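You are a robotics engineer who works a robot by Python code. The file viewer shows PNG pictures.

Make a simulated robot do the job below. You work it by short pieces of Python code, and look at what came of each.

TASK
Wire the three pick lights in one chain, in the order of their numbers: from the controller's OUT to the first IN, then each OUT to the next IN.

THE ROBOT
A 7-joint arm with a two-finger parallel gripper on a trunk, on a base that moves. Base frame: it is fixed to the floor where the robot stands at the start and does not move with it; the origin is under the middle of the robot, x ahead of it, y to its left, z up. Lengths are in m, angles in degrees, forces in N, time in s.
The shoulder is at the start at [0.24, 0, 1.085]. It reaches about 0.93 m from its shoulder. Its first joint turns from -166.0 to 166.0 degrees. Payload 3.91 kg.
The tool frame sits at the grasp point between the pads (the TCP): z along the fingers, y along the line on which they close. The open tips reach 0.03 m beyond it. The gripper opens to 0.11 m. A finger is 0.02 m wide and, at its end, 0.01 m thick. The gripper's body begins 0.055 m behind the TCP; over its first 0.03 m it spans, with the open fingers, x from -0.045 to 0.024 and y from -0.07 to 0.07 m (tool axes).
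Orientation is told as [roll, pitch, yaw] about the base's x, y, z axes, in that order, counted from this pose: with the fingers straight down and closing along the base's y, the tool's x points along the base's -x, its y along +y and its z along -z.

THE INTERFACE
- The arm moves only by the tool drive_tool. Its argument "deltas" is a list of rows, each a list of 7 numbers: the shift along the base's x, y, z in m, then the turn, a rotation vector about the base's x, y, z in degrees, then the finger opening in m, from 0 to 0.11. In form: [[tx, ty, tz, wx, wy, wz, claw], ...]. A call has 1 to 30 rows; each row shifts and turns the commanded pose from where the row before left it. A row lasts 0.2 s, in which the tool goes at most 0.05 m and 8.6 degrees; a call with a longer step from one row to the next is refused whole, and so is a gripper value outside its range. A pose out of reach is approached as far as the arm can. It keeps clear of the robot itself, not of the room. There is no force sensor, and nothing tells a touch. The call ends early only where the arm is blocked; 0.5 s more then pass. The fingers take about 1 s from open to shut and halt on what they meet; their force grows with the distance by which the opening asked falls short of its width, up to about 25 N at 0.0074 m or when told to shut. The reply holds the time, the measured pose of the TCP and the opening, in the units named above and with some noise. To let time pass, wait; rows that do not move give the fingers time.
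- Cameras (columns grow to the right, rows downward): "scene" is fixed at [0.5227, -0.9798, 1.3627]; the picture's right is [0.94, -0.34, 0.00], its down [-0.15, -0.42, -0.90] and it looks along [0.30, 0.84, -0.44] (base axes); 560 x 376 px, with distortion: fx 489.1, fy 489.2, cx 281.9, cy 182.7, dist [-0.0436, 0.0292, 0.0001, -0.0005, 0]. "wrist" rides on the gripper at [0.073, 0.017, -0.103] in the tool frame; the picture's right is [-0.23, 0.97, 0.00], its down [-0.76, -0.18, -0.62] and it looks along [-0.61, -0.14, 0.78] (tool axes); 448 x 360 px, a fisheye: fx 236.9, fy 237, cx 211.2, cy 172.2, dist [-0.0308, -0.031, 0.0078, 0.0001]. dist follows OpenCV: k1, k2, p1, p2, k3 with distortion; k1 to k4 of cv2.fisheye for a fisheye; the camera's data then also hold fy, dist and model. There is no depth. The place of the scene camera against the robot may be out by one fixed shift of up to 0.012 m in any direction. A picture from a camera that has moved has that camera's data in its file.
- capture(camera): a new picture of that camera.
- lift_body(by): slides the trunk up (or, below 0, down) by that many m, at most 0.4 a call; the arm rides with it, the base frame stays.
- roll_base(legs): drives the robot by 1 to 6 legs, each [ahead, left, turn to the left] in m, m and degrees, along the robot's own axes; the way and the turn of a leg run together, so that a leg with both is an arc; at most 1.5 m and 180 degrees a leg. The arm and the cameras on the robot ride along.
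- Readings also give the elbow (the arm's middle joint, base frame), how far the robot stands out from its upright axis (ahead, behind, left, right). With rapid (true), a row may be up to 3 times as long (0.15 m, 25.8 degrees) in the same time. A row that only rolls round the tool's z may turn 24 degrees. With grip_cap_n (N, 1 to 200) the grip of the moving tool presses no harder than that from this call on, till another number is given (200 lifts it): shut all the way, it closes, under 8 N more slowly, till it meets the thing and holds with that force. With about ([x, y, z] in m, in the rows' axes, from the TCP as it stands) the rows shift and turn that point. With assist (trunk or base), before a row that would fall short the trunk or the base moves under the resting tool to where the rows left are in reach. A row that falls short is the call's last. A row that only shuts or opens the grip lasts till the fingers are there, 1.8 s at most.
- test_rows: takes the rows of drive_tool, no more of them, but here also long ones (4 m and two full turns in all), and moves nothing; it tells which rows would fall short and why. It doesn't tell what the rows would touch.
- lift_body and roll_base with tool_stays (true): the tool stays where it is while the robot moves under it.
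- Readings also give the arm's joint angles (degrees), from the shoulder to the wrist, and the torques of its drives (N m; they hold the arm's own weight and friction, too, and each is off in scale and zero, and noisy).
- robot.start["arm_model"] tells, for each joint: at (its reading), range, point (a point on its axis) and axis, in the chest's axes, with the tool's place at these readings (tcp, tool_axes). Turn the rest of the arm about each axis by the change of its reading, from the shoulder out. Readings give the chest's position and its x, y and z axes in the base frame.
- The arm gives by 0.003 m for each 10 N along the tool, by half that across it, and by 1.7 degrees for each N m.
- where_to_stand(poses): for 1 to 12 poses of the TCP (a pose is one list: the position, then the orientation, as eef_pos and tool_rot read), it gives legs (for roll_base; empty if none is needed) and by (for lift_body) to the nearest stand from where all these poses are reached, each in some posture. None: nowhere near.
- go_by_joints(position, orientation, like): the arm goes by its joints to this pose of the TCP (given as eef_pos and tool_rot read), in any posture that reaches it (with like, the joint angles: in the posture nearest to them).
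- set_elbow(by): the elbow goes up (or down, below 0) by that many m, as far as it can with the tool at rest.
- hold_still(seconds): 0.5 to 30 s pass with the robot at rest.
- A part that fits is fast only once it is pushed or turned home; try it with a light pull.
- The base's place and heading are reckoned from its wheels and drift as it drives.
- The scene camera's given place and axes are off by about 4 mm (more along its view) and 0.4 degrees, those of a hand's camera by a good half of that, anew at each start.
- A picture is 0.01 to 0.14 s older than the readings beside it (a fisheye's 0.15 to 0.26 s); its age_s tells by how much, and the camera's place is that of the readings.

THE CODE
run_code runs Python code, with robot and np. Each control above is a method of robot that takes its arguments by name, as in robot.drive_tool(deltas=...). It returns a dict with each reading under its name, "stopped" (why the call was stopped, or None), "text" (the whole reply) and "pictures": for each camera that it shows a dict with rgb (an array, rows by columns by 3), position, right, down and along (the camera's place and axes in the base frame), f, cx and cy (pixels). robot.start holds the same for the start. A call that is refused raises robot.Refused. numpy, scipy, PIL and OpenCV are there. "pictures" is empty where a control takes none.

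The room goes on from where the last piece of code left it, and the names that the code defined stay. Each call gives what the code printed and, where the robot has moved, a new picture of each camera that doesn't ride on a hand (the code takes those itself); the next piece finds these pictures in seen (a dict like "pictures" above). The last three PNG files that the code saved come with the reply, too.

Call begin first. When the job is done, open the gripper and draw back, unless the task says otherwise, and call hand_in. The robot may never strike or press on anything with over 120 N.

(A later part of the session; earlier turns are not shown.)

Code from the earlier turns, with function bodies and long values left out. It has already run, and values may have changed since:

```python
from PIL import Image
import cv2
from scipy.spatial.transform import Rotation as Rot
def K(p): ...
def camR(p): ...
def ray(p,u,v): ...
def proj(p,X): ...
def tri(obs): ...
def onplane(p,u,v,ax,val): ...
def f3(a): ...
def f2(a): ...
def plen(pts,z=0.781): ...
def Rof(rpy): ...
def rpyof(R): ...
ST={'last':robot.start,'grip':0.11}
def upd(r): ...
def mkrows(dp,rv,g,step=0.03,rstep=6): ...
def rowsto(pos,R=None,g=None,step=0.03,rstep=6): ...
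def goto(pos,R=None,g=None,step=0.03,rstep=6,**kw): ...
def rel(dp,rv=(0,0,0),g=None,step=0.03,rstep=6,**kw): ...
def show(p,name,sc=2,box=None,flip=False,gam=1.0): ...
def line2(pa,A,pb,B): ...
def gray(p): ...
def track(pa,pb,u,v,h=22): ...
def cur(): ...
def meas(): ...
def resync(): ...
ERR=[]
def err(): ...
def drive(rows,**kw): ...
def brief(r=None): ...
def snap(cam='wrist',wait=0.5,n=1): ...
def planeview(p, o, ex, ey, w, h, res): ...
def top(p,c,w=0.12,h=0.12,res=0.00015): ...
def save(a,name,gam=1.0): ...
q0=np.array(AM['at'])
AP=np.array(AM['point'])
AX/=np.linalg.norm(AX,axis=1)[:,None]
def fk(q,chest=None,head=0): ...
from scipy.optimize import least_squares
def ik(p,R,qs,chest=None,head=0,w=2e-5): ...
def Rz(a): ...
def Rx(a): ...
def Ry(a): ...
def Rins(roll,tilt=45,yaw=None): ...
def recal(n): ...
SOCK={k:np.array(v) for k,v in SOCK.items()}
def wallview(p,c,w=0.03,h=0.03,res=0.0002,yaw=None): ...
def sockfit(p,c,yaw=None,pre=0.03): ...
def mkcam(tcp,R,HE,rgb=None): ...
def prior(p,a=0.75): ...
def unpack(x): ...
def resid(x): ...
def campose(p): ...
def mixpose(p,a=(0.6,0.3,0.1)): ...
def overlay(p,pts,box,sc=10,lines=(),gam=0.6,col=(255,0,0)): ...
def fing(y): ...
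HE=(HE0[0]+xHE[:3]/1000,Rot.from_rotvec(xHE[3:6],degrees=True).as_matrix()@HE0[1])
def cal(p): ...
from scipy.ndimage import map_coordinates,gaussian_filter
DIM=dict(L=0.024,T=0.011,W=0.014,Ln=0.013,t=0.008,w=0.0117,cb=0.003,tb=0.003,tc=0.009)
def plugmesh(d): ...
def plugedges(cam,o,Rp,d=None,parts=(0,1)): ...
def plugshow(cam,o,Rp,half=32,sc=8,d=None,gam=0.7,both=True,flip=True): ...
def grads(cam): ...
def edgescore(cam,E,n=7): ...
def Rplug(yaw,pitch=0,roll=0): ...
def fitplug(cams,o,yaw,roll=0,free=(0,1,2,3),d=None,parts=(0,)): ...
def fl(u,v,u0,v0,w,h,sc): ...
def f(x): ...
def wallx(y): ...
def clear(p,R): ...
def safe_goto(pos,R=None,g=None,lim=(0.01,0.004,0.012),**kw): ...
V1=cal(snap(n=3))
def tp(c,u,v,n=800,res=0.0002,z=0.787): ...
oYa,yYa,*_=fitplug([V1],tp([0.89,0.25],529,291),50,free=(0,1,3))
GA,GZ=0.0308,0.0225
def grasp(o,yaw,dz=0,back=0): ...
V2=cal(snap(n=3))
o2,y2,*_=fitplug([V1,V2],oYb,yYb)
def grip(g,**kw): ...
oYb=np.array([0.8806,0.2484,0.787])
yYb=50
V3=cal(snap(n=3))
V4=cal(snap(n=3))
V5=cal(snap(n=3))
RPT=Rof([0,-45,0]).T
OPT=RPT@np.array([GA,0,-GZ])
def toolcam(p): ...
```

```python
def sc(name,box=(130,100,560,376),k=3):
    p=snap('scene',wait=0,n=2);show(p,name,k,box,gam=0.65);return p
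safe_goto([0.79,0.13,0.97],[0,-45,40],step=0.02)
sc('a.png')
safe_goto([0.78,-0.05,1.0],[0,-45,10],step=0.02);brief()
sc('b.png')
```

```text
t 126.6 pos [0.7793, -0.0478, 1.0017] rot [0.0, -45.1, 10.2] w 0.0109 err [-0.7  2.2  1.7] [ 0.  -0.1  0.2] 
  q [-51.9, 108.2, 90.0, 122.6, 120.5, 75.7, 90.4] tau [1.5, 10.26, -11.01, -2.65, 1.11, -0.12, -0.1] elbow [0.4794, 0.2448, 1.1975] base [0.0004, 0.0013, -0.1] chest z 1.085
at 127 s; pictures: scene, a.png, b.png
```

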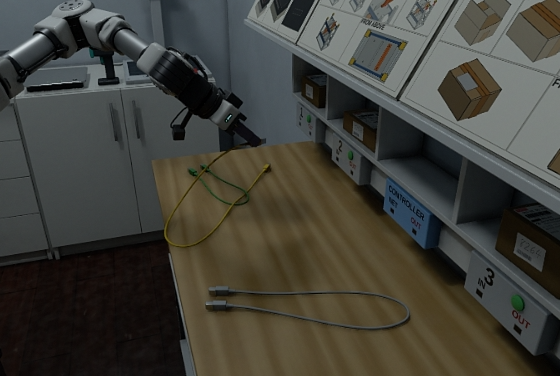

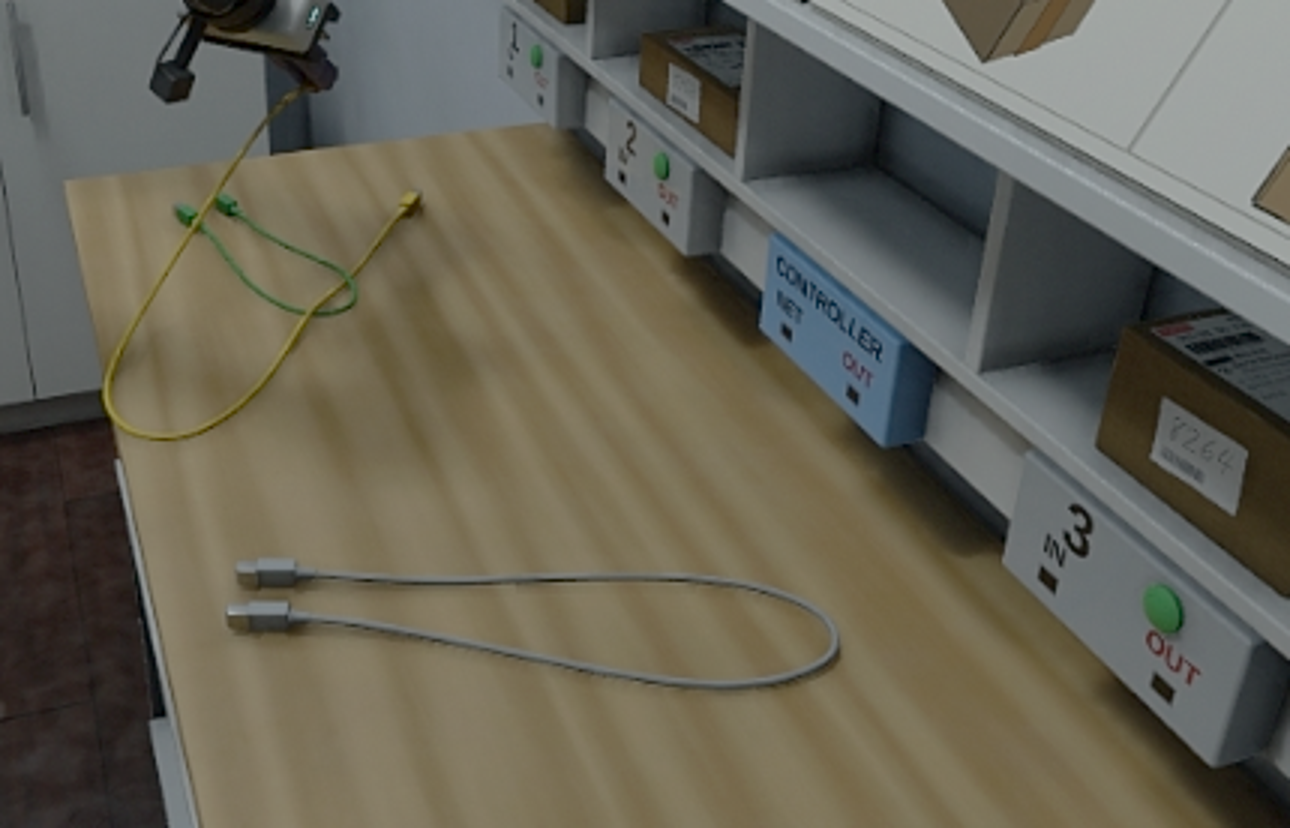

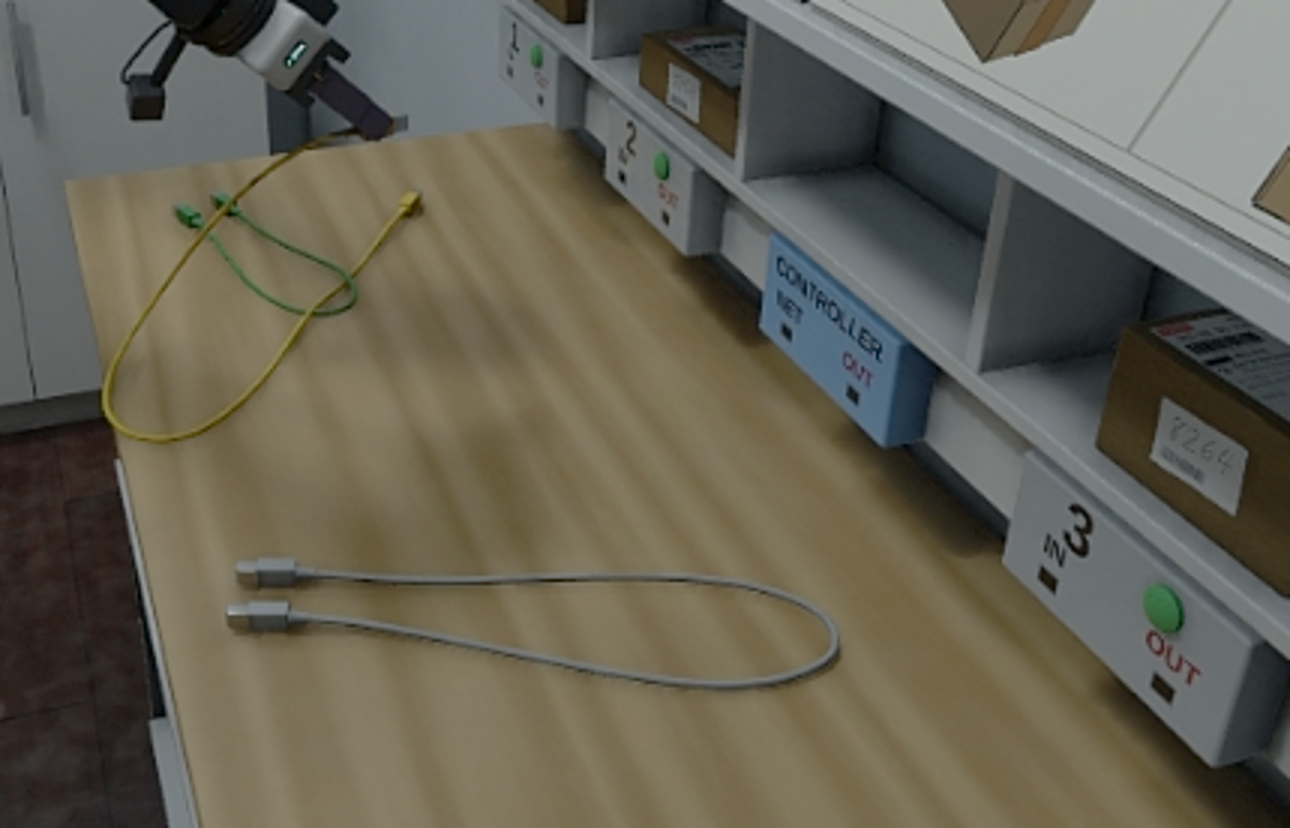

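```python
def base(legs,**kw):
    r=upd(robot.roll_base(legs=legs,**kw));print('base',r['robot x, y, heading'],r['stopped'],r['eef_pos'],r['tool_rot']);resync();ERR.clear();return r
safe_goto([0.80,-0.12,1.0],Rins(20),step=0.02);brief()
base([[0,-0.15,0]],tool_stays=True);brief()
safe_goto([0.82,-0.2,0.99],Rins(55),step=0.02);brief()
sc('a.png')
```

```text
t 127.8 pos [0.8, -0.1168, 1.0005] rot [27.3, -41.9, -20.6] w 0.0109 err [0.  3.2 0.5] [-0.  -0.3  0.1] 
  q [-36.4, 108.9, 94.5, 115.0, 123.2, 84.6, 106.0] tau [1.18, 11.98, -10.52, -2.66, 1.22, -0.01, -0.14] elbow [0.5387, 0.1728, 1.2019] base [0.0004, 0.0013, -0.1] chest z 1.0867
base [-0.0004, -0.1526, -0.1] None [0.8005, -0.1234, 1.0009] [26.9, -41.8, -20.5]
t 131.7 pos [0.8005, -0.1234, 1.0009] rot [26.9, -41.8, -20.5] w 0.0109 err [0. 0. 0.] [0. 0. 0.] 
  q [-59.6, 108.6, 92.5, 121.0, 124.9, 72.2, 117.1] tau [1.12, 11.14, -11.18, -2.82, 1.05, -0.21, -0.12] elbow [0.4427, 0.1198, 1.1969] base [-0.0004, -0.1526, -0.1] chest z 1.0854
t 133.4 pos [0.82, -0.2008, 0.9885] rot [63.6, -23.8, -41.1] w 0.0109 err [ 0.  -0.8 -1.5] [ 0.   0.1 -0. ] 
  q [-31.7, 112.8, 108.7, 112.4, 133.6, 97.2, 122.3] tau [1.04, 12.63, -9.83, -3.13, 1.15, 0.59, -0.08] elbow [0.5479, -0.0078, 1.2142] base [-0.0004, -0.1527, -0.1] chest z 1.0853
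at 133 s; pictures: scene, a.png
```

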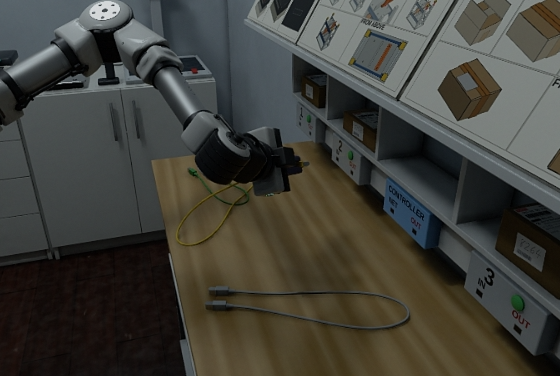

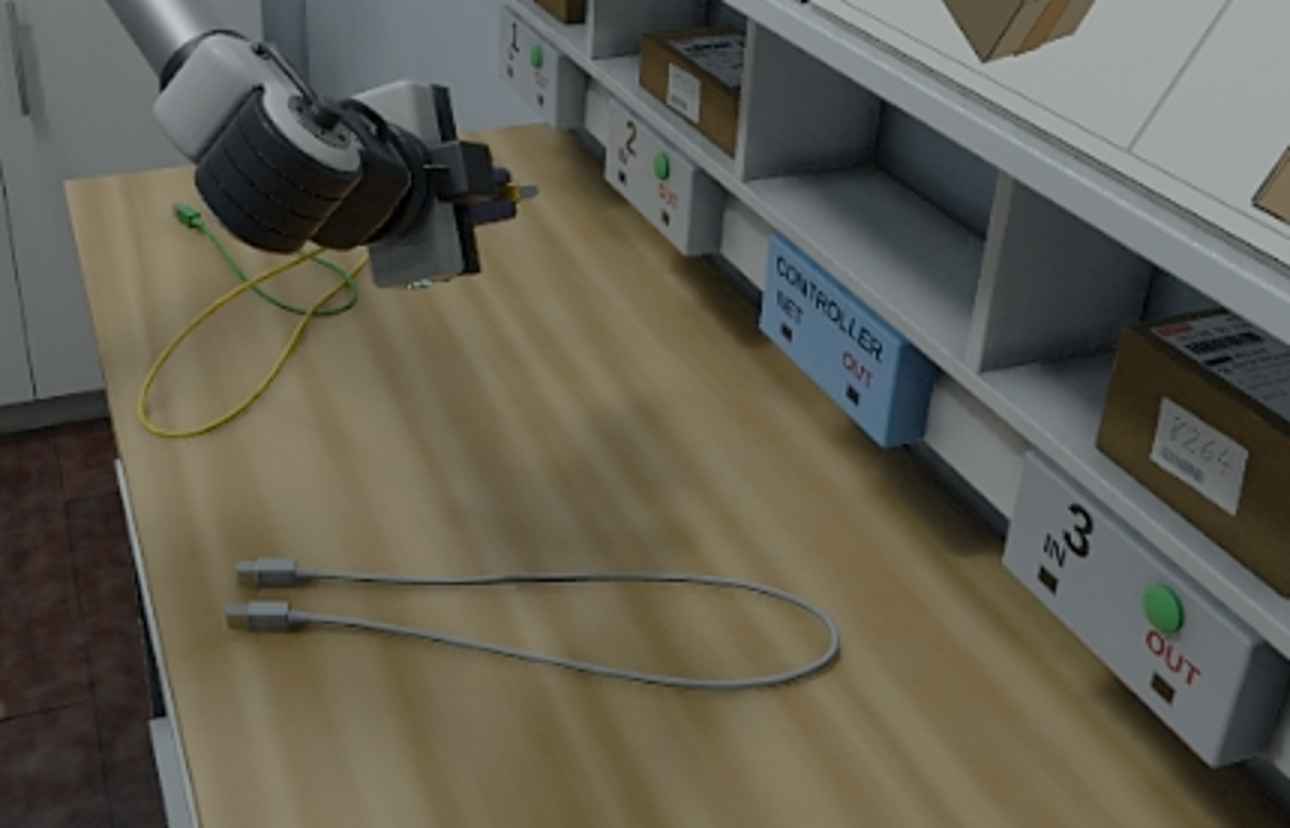

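```python
base([[0,-0.2,0]],tool_stays=True)
safe_goto([0.84,-0.32,0.96],Rins(80),step=0.02);brief()
sc('a.png')
safe_goto([0.90,-0.369,0.895],Rins(90),step=0.02);brief()
I1=cal(snap(n=3));show(I1,'w.png',2)
sc('b.png')
```

```text
base [0.0037, -0.3568, -0.1] None [0.8211, -0.2032, 0.9887] [63.5, -24.0, -41.1]
t 140.2 pos [0.8393, -0.3191, 0.9592] rot [82.8, -7.1, -46.2] w 0.0109 err [-0.7  0.9 -0.8] [-0.1  0.   0.2] 
  q [-32.3, 111.1, 123.1, 110.2, 149.9, 101.8, 132.7] tau [1.44, 13.16, -8.92, -3.2, 1.15, 0.94, -0.09] elbow [0.5499, -0.1999, 1.1965] base [0.0037, -0.3568, -0.1] chest z 1.0852
t 141.7 pos [0.9005, -0.3676, 0.8957] rot [90.1, 0.1, -46.4] w 0.0109 err [0.5 1.4 0.7] [ 0.1 -0.   0.4] 
  q [-16.4, 100.5, 132.9, 88.5, 154.2, 101.7, 137.5] tau [0.81, 16.61, -7.3, -3.53, 1.14, 0.92, -0.1] elbow [0.592, -0.2816, 1.1269] base [0.0037, -0.3569, -0.1] chest z 1.0852
at 142 s; pictures: scene, a.png, w.png, b.png
```

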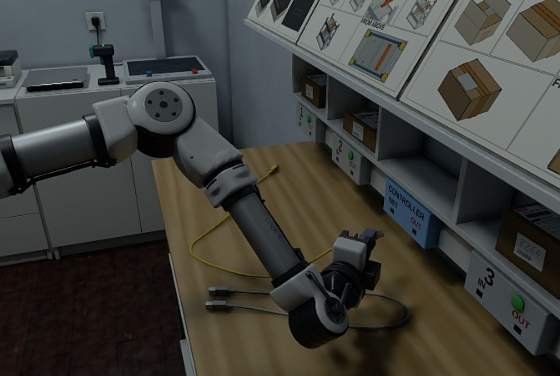

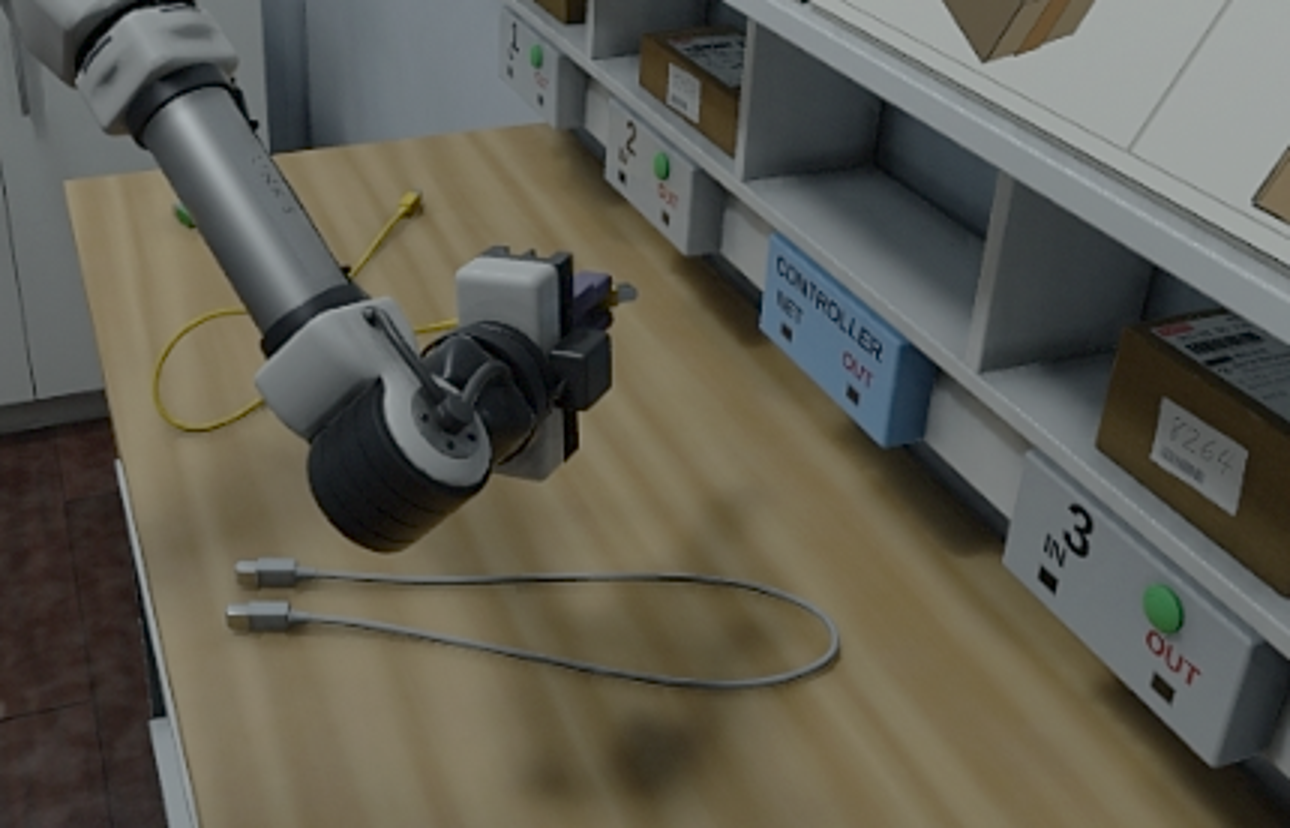

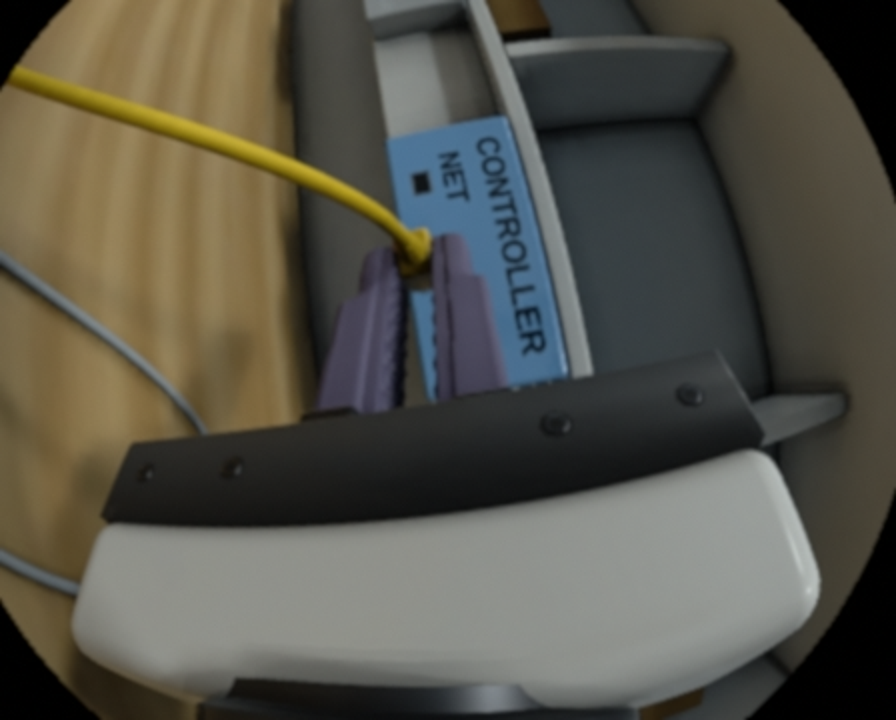

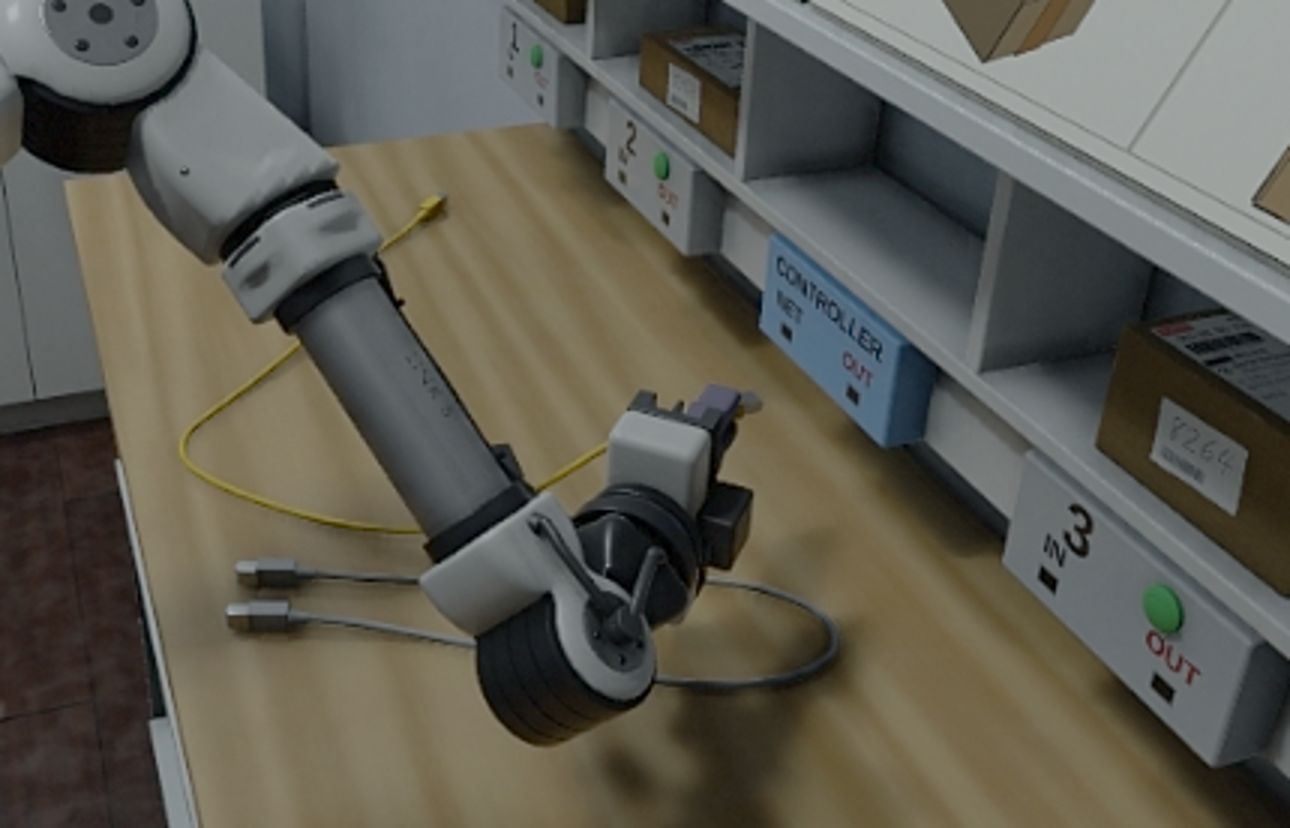

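```python
WY=-1.55
def wax(): return Rz(WY)   # columns: into wall, left, up
def inspose(S,gap,dy=0,dz=0,roll=90):
    # TCP pose with the nose tip 'gap' in front of the socket mouth
    R=Rins(roll);return S+wax()@[-gap-DIM['Ln'],dy,dz]-R@OPT,R
REFS=[]
for gap,dy,dz in((0.04,-0.045,0.0),(0.02,-0.035,0.004),(0.025,-0.028,-0.004)):
    safe_goto(*inspose(SOCK['outc'],gap,dy,dz),step=0.02);REFS.append(cal(snap(n=3)))
    for k in('outc','net','out2'):
        try: print(k,sockfit(REFS[-1],SOCK[k],pre=0.036))
        except Exception as e: print(k,e)
brief()
save(np.concatenate([wallview(c,SOCK['outc']+wax()@[0,0.04,0.02],0.2,0.09,0.00025) for c in REFS],0),'t.png',0.7)
```

```text
outc (np.False_, array([214.1895, 111.8868]), array([0.0056, 6.537 , 3.2434, 1.8709]), np.float64(0.00017013546982196266), array([ 1.0024, -0.3552,  0.8944]))
net (np.True_, array([201.9456,  51.0773]), array([12.16  ,  8.4221,  2.1783,  1.7681]), np.float64(0.01757258633076131), array([ 1.0041, -0.2802,  0.8935]))
out2 (np.False_, array([191.7737, -34.798 ]), array([12. ,  8.5,  1.5,  1.5]), np.float64(0.0), array([ 1.0093, -0.0792,  0.905 ]))
outc (np.False_, array([200.6641, 127.2219]), array([12.4304,  6.336 ,  5.881 ,  1.7408]), np.float64(0.23223374272657496), array([ 1.0021, -0.3656,  0.885 ]))
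net (np.True_, array([196.5652,  47.783 ]), array([12.1907,  8.4617,  2.0129,  1.656 ]), np.float64(0.017859129436271073), array([ 1.0041, -0.2806,  0.8933]))
out2 (np.False_, array([187.9189, -40.6269]), array([12. ,  8.5,  1.5,  1.5]), np.float64(0.0), array([ 1.0093, -0.0792,  0.905 ]))
outc (np.False_, array([317.8256, 104.4258]), array([ 25.2159, 191.0455,  16.0996,   3.3738]), np.float64(0.08519652802829973), array([ 1.0024, -0.3555,  0.9843]))
net (np.True_, array([207.4102,  52.0133]), array([12.2402,  8.4804,  2.0053,  1.6611]), np.float64(0.017263317989128984), array([ 1.0041, -0.2796,  0.8941]))
out2 (np.False_, array([194.4275, -38.3578]), array([12. ,  8.5,  1.5,  1.5]), np.float64(0.0), array([ 1.0093, -0.0792,  0.905 ]))
t 146.4 pos [0.9322, -0.398, 0.8875] rot [90.1, 0.2, -46.5] w 0.0109 err [ 0.5  0.7 -2.3] [0.2 0.1 0. ] 
  q [-10.9, 96.8, 132.3, 77.9, 153.9, 98.6, 140.6] tau [1.01, 17.41, -7.05, -3.79, 1.12, 0.99, -0.06] elbow [0.6006, -0.3154, 1.1045] base [0.0037, -0.3569, -0.1] chest z 1.0864
at 146 s; pictures: scene, t.png
```

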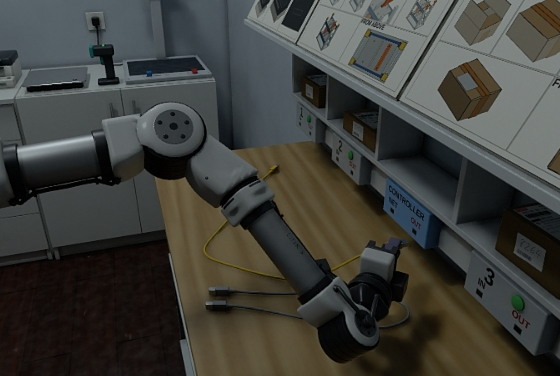

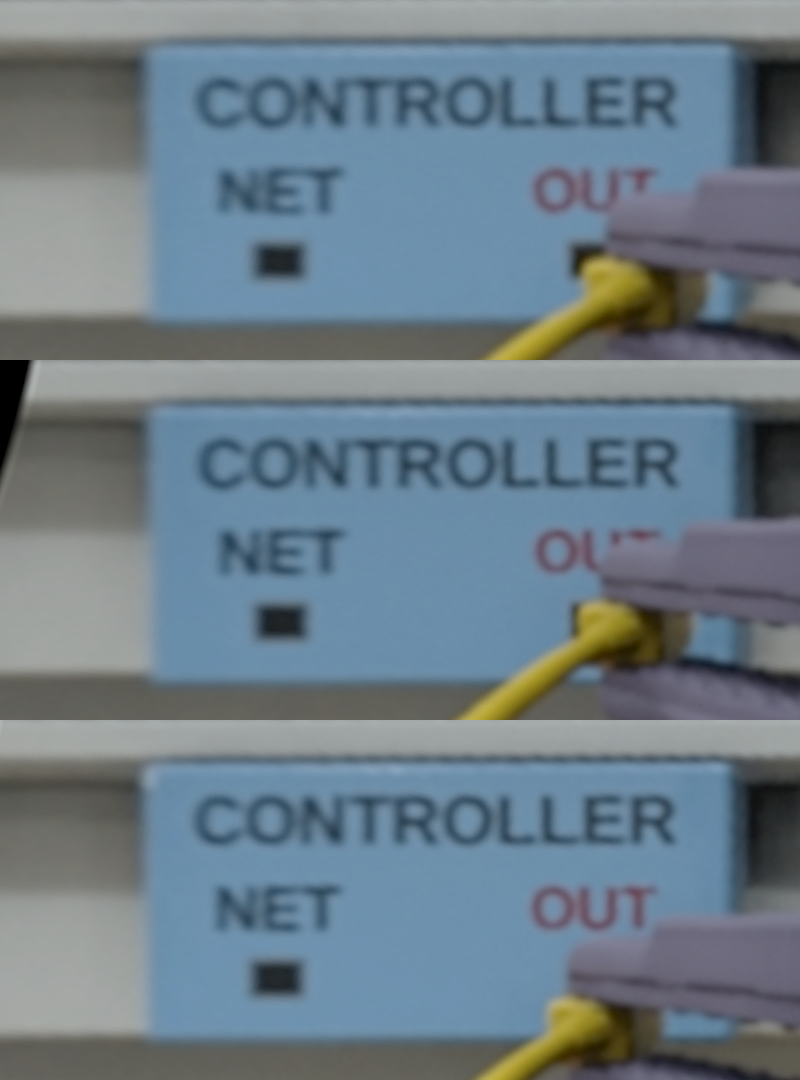

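```python
for k in SOCK: SOCK[k]=SOCK[k]+[-0.0003,-0.010,0]
safe_goto(*inspose(SOCK['outc'],0.025,-0.055,-0.004),step=0.02);RF=cal(snap(n=4))
# mask of the closed hand in the wrist picture
def handmask(w=0.011,grow=3):
    tc=mkcam(np.zeros(3),np.eye(3),HE);m=np.zeros((360,448),np.uint8)
    def hull(P):
        cv2.fillConvexPoly(m,cv2.convexHull(np.round(proj(tc,np.array(P))).astype(np.int32)),1)
    for sg in(-1,1):
        hull([[x,sg*(w/2+y),z] for x in(-0.01,0.01) for y in(0,0.010) for z in(-0.06,0,0.03)])
        hull([[x,sg*(w/2+y),z] for x in(-0.011,0.011) for y in(0,0.016) for z in(-0.06,-0.03,0.011)])
    if w<0.02: hull([OPT+RPT@[a,b,c] for a in(-0.035,0.014) for b in(-0.007,0.007) for c in(-0.007,0.007)])
    cv2.fillPoly(m,[np.array([[40,222],[150,207],[220,198],[290,186],[362,173],[385,185],[447,360],[0,360]],np.int32)],1)
    yy,xx=np.mgrid[:360,:448];m[np.hypot(xx-211,yy-172)>215]=1;m[:2]=1
    return cv2.dilate(m,np.ones((2*grow+1,2*grow+1),np.uint8))
def cablemask(cam,col):
    h=cv2.cvtColor(cam['rgb'],cv2.COLOR_RGB2HSV).astype(int)
    m=np.zeros((360,448),bool)
    if 'y' in col: m|=(h[...,0]>20)&(h[...,0]<35)&(h[...,1]>140)&(h[...,2]>30)
    m|=(h[...,0]>45)&(h[...,0]<80)&(h[...,1]>70)&(h[...,2]>25)
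    return cv2.dilate(m.astype(np.uint8),np.ones((9,9),np.uint8))
RES=0.0005
def facegrid(y0,y1,z0=-0.019,z1=0.058):
    a=np.arange(y1,y0,-RES);b=np.arange(z1,z0,-RES)
    return np.stack(np.broadcast_arrays(0*a[None,:],a[None,:],b[:,None]),-1)
def sample(cam,S,G,img,order=1):
    uv=proj(cam,S+G.reshape(-1,3)@wax().T).reshape(G.shape[0],G.shape[1],2)
    return map_coordinates(img,[uv[...,1],uv[...,0]],order=order,cval=1.0 if order==0 else 0,prefilter=False)
def hp(a,m):
    a=np.log(a+12);m=m.astype(float);return gaussian_filter(a*m,1.0)/(gaussian_filter(m,1.0)+1e-6)-gaussian_filter(a*m,7)/(gaussian_filter(m,7)+1e-6)
def badmask(cam,extra=None):
    m=handmask(cam['raw']['w'])|cablemask(cam,'y')
    if extra is not None: m=m|extra
    return m
def mkref(cam,S,G,extra=None):
    return dict(G=G,img=sample(cam,S,G,gray(cam)),ok=sample(cam,S,G,badmask(cam,extra).astype(float),0)<0.5)
def facefit(cam,S,ref,fixx=False,extra=None,dbg=None):
    g=gray(cam);bm=badmask(cam,extra).astype(float);G=ref['G'];S=S.copy()
    for it in range(2):
        m=ref['ok']&(sample(cam,S,G,bm,0)<0.5);A=hp(ref['img'],m)[m]
        def dS(x): return wax()@[0 if fixx else x[0],x[1],x[2]]/1000
        def f(x):
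            return np.r_[hp(sample(cam,S+dS(x-[10,10,10,0][:3] if False else x[:3]-10),G,g),m)[m]*x[3]-A,1e-3*(x[0]-10)]
        s=least_squares(f,[10,10,10,1.],diff_step=0.01,loss='soft_l1',f_scale=0.05,xtol=1e-4);S=S+dS(s.x[:3]-10)
    if dbg:
        B=hp(sample(cam,S,G,g),m);A2=hp(ref['img'],m)
        save(np.clip(128+200*np.concatenate([A2*m,B*m,(B*s.x[3]-A2)*m],1),0,255),dbg)
    return S,round(float(np.sqrt(np.mean(s.fun**2))/A.std()),2)
def pairfix(cam,kl,kr):
    # both sockets seen: scale about the camera so that they are 80 mm apart
    a=sockfit(cam,SOCK[kl]);b=sockfit(cam,SOCK[kr]);print(a[0],b[0],a[4],b[4],'spacing',np.linalg.norm(a[4]-b[4]))
    k=0.08/np.linalg.norm(a[4]-b[4]);c=cam['position'];return c+(a[4]-c)*k,c+(b[4]-c)*k
Sl,Sr=pairfix(RF,'net','outc');print(Sl,Sr)
REF=mkref(RF,Sr,facegrid(-0.037,0.117))
for c in REFS+[I1]: print(facefit(c,Sr,REF,dbg='d.png'))
a=RF['rgb'].copy();a[badmask(RF)>0,0]+=60;Image.fromarray(a).resize((896,720)).save('w.png')
```

```text
True True [ 1.004  -0.2809  0.8939] [ 1.0022 -0.3594  0.8938] spacing 0.07849307481448964
[ 1.0079 -0.2775  0.8936] [ 1.0061 -0.3575  0.8936]
(array([ 1.0058, -0.3576,  0.8933]), 0.22)
(array([ 1.0056, -0.3581,  0.893 ]), 0.24)
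(array([ 1.0057, -0.3573,  0.8939]), 0.24)
(array([ 1.0061, -0.3575,  0.8944]), 0.29)
at 148 s; pictures: scene, d.png, w.png
```

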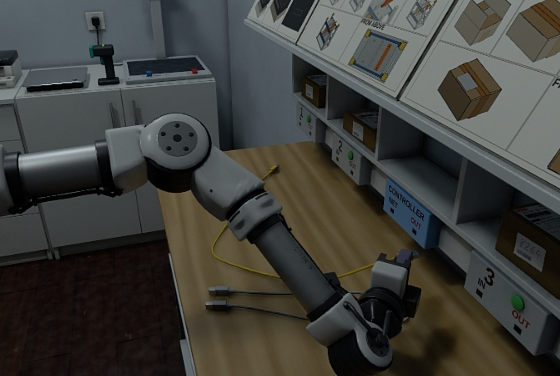

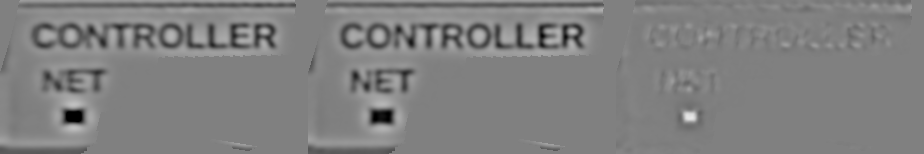

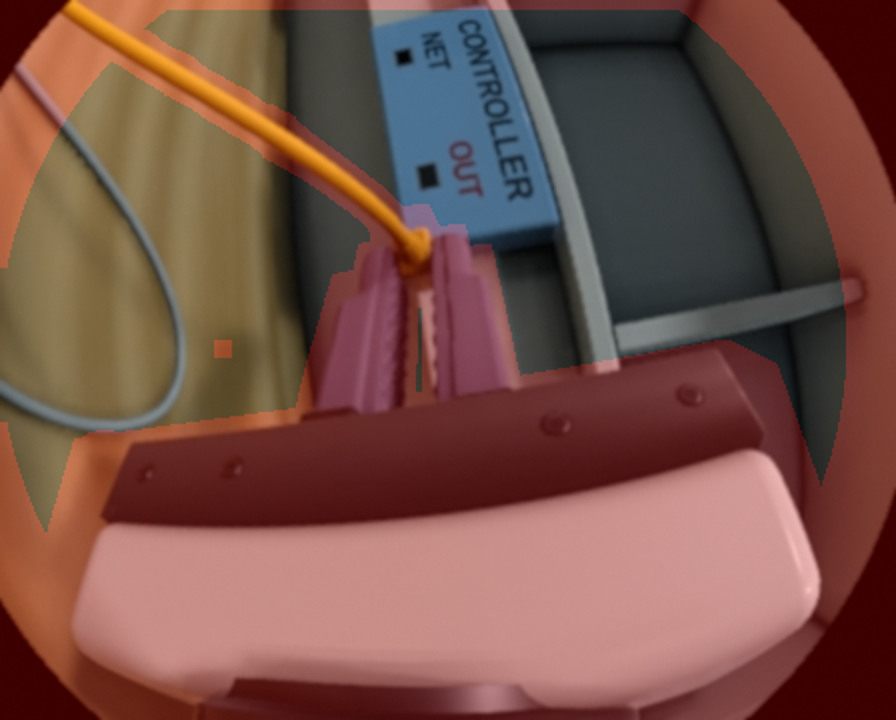

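```python
SOCK['outc']=np.array([1.0058,-0.3576,0.8936]);recal(5)
JOB=dict(S=SOCK['outc'].copy(),ref=REF,o=OPT.copy())
def look(n=2,extra=None,quiet=False):
    c=cal(snap(n=n));S,q=facefit(c,JOB['S'],JOB['ref'],extra=extra)
    tip=c['tcp']+c['R']@(JOB['o']+RPT@[DIM['Ln'],0,0])
    e=wax().T@(tip-S)*1000   # tip minus socket: (+ inside, + left, + up)
    ctip=cur()[0]+cur()[1]@(JOB['o']+RPT@[DIM['Ln'],0,0]);ce=wax().T@(ctip-JOB['S'])*1000
    ang=Rot.from_matrix(wax().T@c['R']@Rins(JOB.get('roll',90)).T@wax()).as_rotvec(degrees=True)
    if not quiet: print('tip-socket mm',e.round(2),'cmd',ce.round(1),'ang',ang.round(2),'fit',q,'S',((S-JOB['S'])*1000).round(1),'w',ST['last']['gripper_width'],'tau',ST['last']['joint torques'])
    JOB['cam']=c;JOB['Sn']=S;return e
safe_goto(*inspose(JOB['S'],0.02),step=0.02)
safe_goto(*inspose(JOB['S'],0.004),step=0.005);e=look()
SC=snap('scene',wait=0,n=4);show(SC,'s.png',14,(385,205,445,265),gam=0.55)
save([plugshow(toolcam(v),OPT,RPT,30,8) for v in (V5,RF,JOB['cam'])],'t.png')
```

```text
recal [-0.536   0.7411 -0.1362  0.1994  0.0512  0.1198]
tip-socket mm [-3.63 -1.33 -0.22] cmd [-4. -0.  0.] ang [ 0.12 -0.01 -0.1 ] fit 0.32 S [ 0.3 -0.3 -0.1] w 0.0108 tau [0.98, 17.77, -7.15, -3.99, 1.17, 1.01, -0.12]
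at 150 s; pictures: scene, s.png, t.png
```

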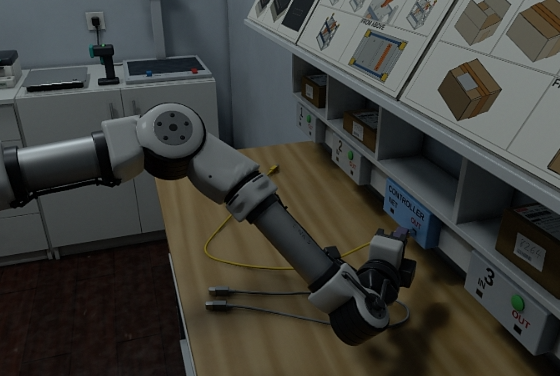

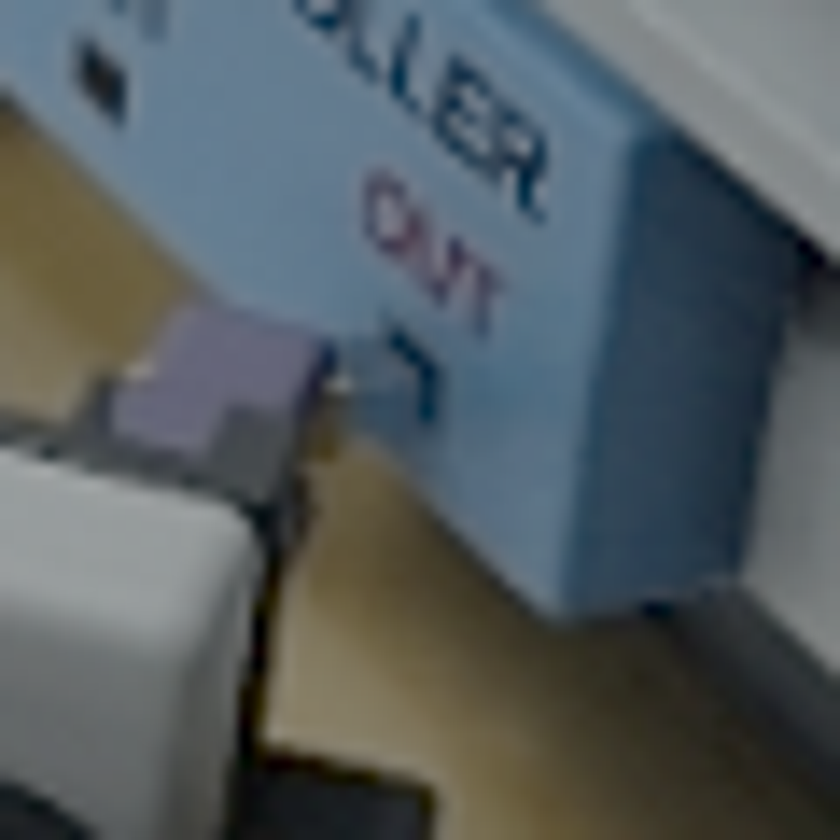

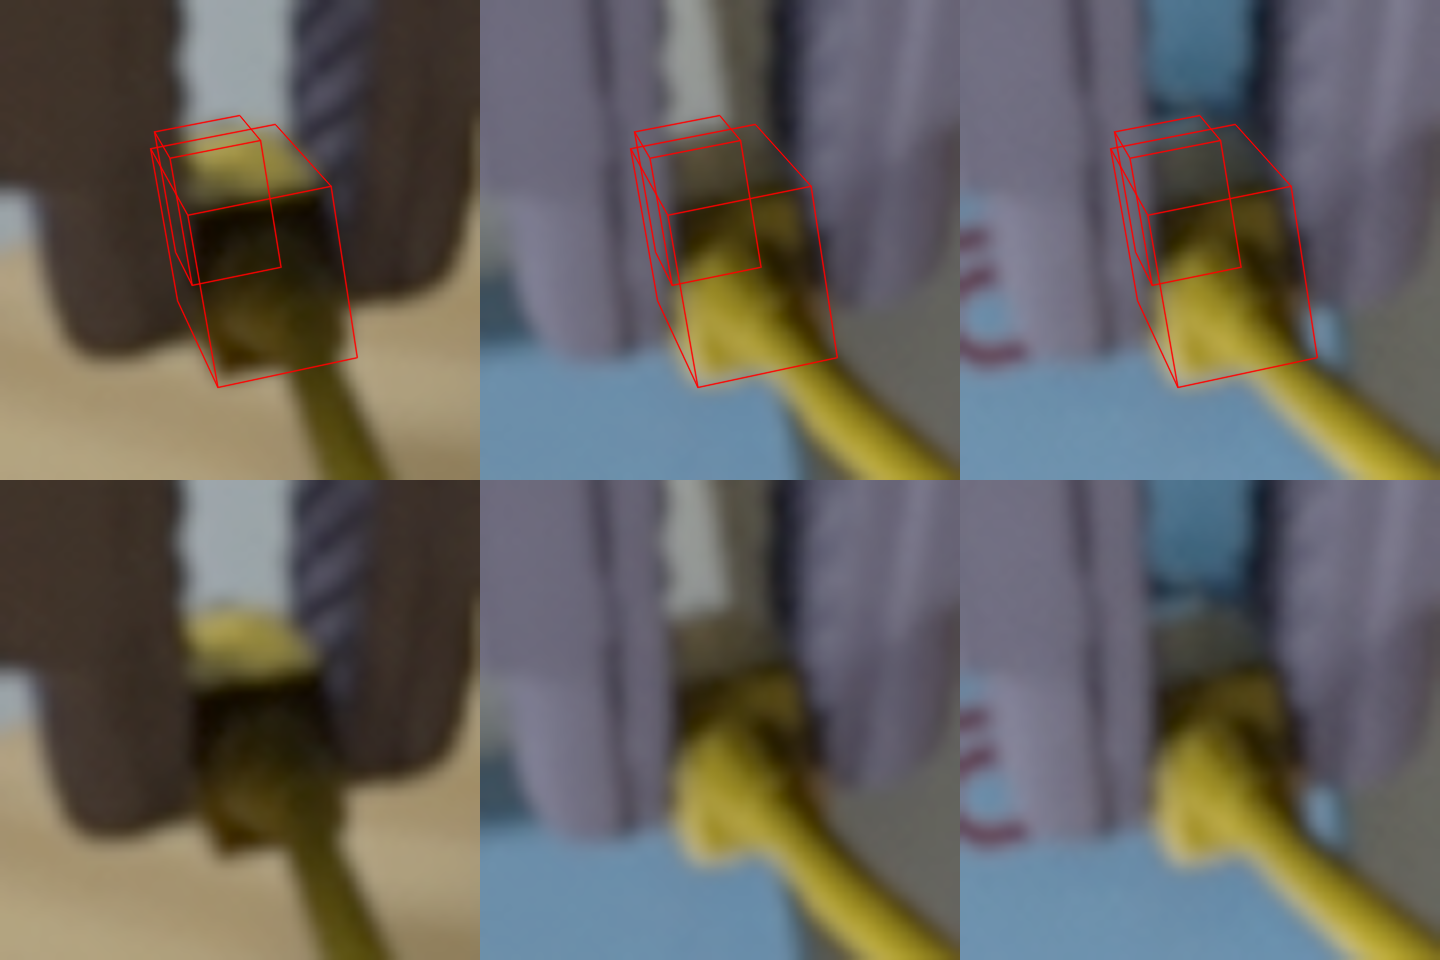

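```python
def nudge(a,l=0,u=0): return rel(wax()@np.array([a,l,u])/1000,step=0.002)
nudge(1.8,1.3,0.2);e=look()
for i in range(3):
    if max(abs(e[1]),abs(e[2]))<0.45: break
    nudge(0,-e[1],-e[2]);e=look()
for i in range(4):
    e0=e;nudge(2);e=look()
    if e[0]-e0[0]<0.5: break
```

```text
tip-socket mm [-1.97  1.25 -0.09] cmd [-2.2  1.3  0.2] ang [0.09 0.04 0.11] fit 0.33 S [-0.5 -0.5  0.1] w 0.0108 tau [1.24, 17.74, -7.06, -4.6, 1.2, 0.96, -0.09]
tip-socket mm [-1.27 -0.12 -0.06] cmd [-2.2  0.1  0.3] ang [ 0.02 -0.11  0.08] fit 0.33 S [0.1 0.3 0.6] w 0.0108 tau [1.02, 17.52, -7.19, -4.12, 1.15, 1.0, -0.07]
tip-socket mm [-0.27 -0.51  0.04] cmd [-0.2  0.1  0.3] ang [ 0.14 -0.12  0.1 ] fit 0.33 S [0.4 0.  0.3] w 0.0108 tau [1.22, 17.31, -6.81, -4.26, 1.24, 0.72, -0.08]
tip-socket mm [ 1.04 -0.82  0.  ] cmd [1.8 0.1 0.3] ang [ 0.18 -0.28  0.08] fit 0.33 S [ 0.2 -0.6  0.7] w 0.0108 tau [0.9, 17.53, -6.7, -4.86, 1.07, 0.24, -0.03]
tip-socket mm [ 2.16 -0.81  0.03] cmd [3.8 0.1 0.3] ang [ 0.15 -0.05  0.24] fit 0.33 S [ 0.3 -0.5 -0.4] w 0.0108 tau [1.5, 18.08, -6.73, -5.19, 1.69, 0.04, -0.13]
tip-socket mm [ 4.23 -0.79  0.08] cmd [5.8 0.1 0.3] ang [0.06 0.24 0.31] fit 0.33 S [-0.   0.2 -0.3] w 0.0108 tau [1.53, 18.83, -7.23, -5.43, 1.87, 0.44, -0.07]
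at 157 s; pictures: scene
```

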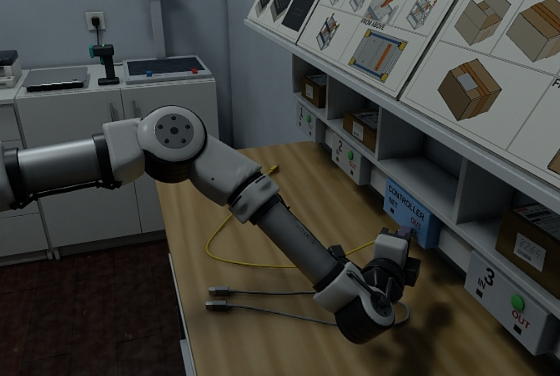

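```python
def jac(q,pt):
    R=np.eye(3);t=np.zeros(3);J=[];c=np.array(ST['last']['chest position']);H=np.array(ST['last']['chest axes']).T
    for i in range(7):
        J.append(np.cross(H@R@AX[i],pt-(H@(R@AP[i]+t)+c)))
        Ri=Rot.from_rotvec(AX[i]*np.radians(q[i]-q0[i])).as_matrix();t=t+R@(AP[i]-Ri@AP[i]);R=R@Ri
    return np.array(J)
TS=np.array([0.3,0.5,0.35,0.3,0.06,0.06,0.05])
def force():
    p,R=meas();J=jac(ST['last']['joint angles'],p+R@(JOB['o']+RPT@[0.008,0,0]))
    d=np.array(ST['last']['joint torques'])-JOB['tau0']
    return (wax().T@np.linalg.lstsq(J/TS[:,None],d/TS,rcond=None)[0]).round(1)  # force the hand exerts
JOB['tau0']=np.array([1.1,17.65,-7.13,-4.2,1.17,0.99,-0.09]);print(force())
nudge(1.5,-0.9,-0.1);e=look();print(force())
for i in range(4):
    e0=e;nudge(2);e=look();F=force();print(F)
    if F[0]>18: break
```

```text
[ 4.9 -0.2  0.9]
tip-socket mm [ 4.43 -0.96  0.03] cmd [ 7.3 -0.8  0.2] ang [0.13 0.17 0.41] fit 0.33 S [ 0.9 -0.1  0.4] w 0.0108 tau [1.9, 19.35, -7.51, -5.2, 2.15, -0.03, -0.07]
[ 7.3 -0.9  0.6]
tip-socket mm [ 5.56 -1.12  0.02] cmd [ 9.3 -0.8  0.2] ang [ 0.18 -0.06  0.73] fit 0.33 S [ 0.  -0.8  0.8] w 0.0108 tau [1.86, 18.78, -7.66, -4.93, 2.18, -0.99, -0.09]
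[11.8 -1.  -1.6]
tip-socket mm [ 6.19 -1.12  0.02] cmd [11.3 -0.8  0.2] ang [0.17 0.03 0.73] fit 0.33 S [1.  0.1 0.2] w 0.0108 tau [1.46, 18.39, -7.43, -5.68, 2.3, -1.43, -0.07]
[15.  -0.3 -2.3]
tip-socket mm [ 9.34 -1.07 -0.03] cmd [13.3 -0.8  0.2] ang [ 0.2  -0.02  0.61] fit 0.34 S [ 0.2 -0.2 -0.4] w 0.0108 tau [1.73, 18.5, -6.76, -5.72, 2.05, -1.15, -0.06]
[13.1 -0.2 -2.3]
tip-socket mm [10.48 -1.05 -0.08] cmd [15.3 -0.8  0.2] ang [0.19 0.08 0.68] fit 0.34 S [ 1.1 -0.2  0.1] w 0.0108 tau [1.62, 20.02, -7.84, -6.83, 2.93, -1.91, -0.1]
[19.6 -0.2 -1.3]
at 162 s; pictures: scene
```

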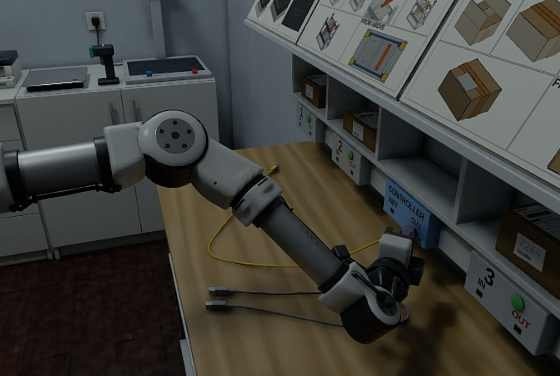

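```python
SC=snap('scene',wait=0,n=4);show(SC,'s.png',14,(385,205,445,265),gam=0.55)
save([plugshow(toolcam(v),OPT,RPT,30,8) for v in (RF,JOB['cam'])],'t.png')
```

```text
at 162 s; pictures: s.png, t.png
```

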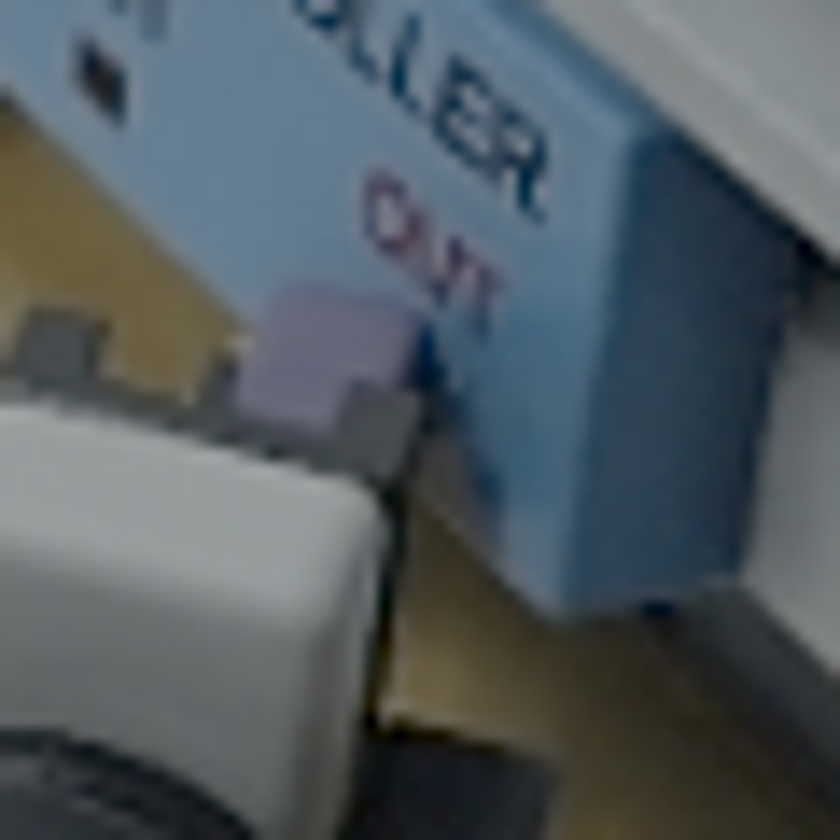

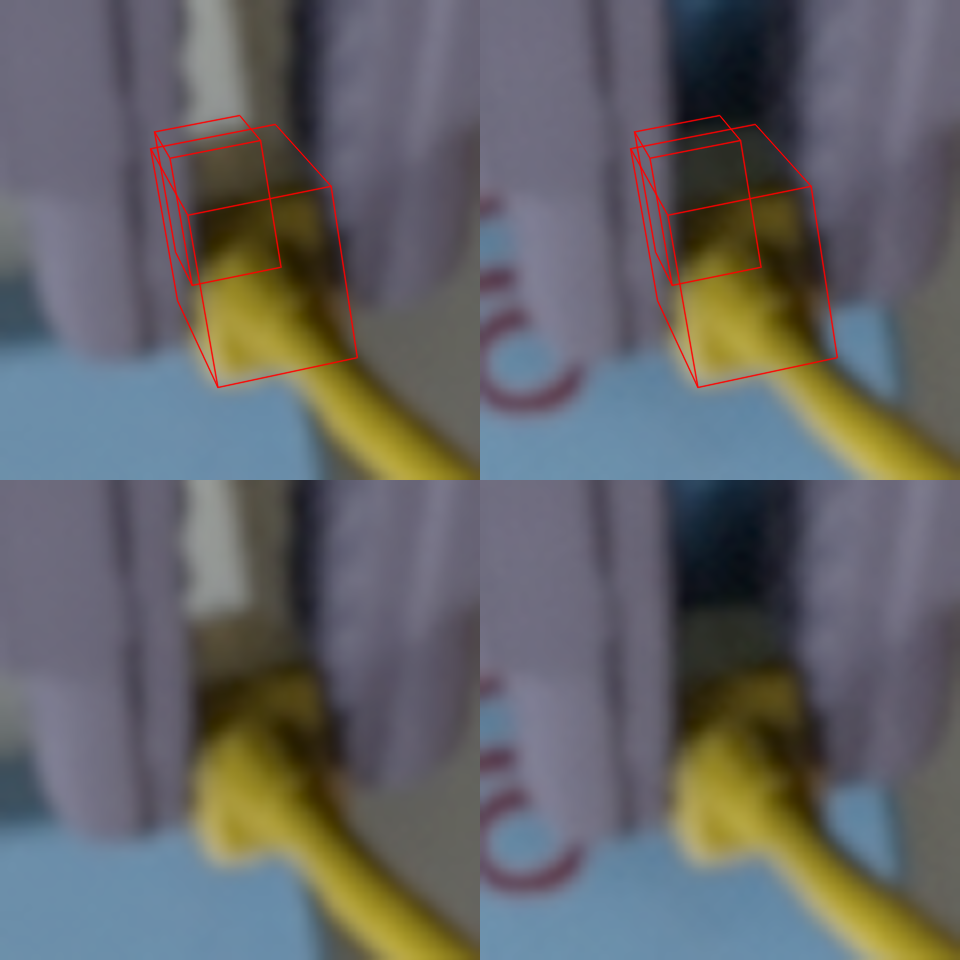

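```python
for i in range(5):
    e0=e;nudge(1.5);e=look();F=force();print(F)
    if F[0]>29: break
save([plugshow(toolcam(v),OPT,RPT,30,8) for v in (RF,JOB['cam'])],'t.png')
```

```text
tip-socket mm [10.57 -1.06  0.  ] cmd [16.8 -0.8  0.2] ang [0.09 0.12 0.86] fit 0.34 S [ 1.2 -0.3 -0.2] w 0.0108 tau [1.66, 20.98, -7.57, -7.8, 3.51, -2.73, -0.06]
[25.7  0.  -1.4]
tip-socket mm [10.45 -1.12  0.  ] cmd [18.3 -0.8  0.2] ang [0.09 0.08 0.95] fit 0.34 S [ 1.3 -0.6 -0. ] w 0.0108 tau [2.44, 21.28, -8.15, -7.8, 3.88, -3.43, -0.11]
[29.1 -1.  -1.8]
at 163 s; pictures: scene, t.png
```

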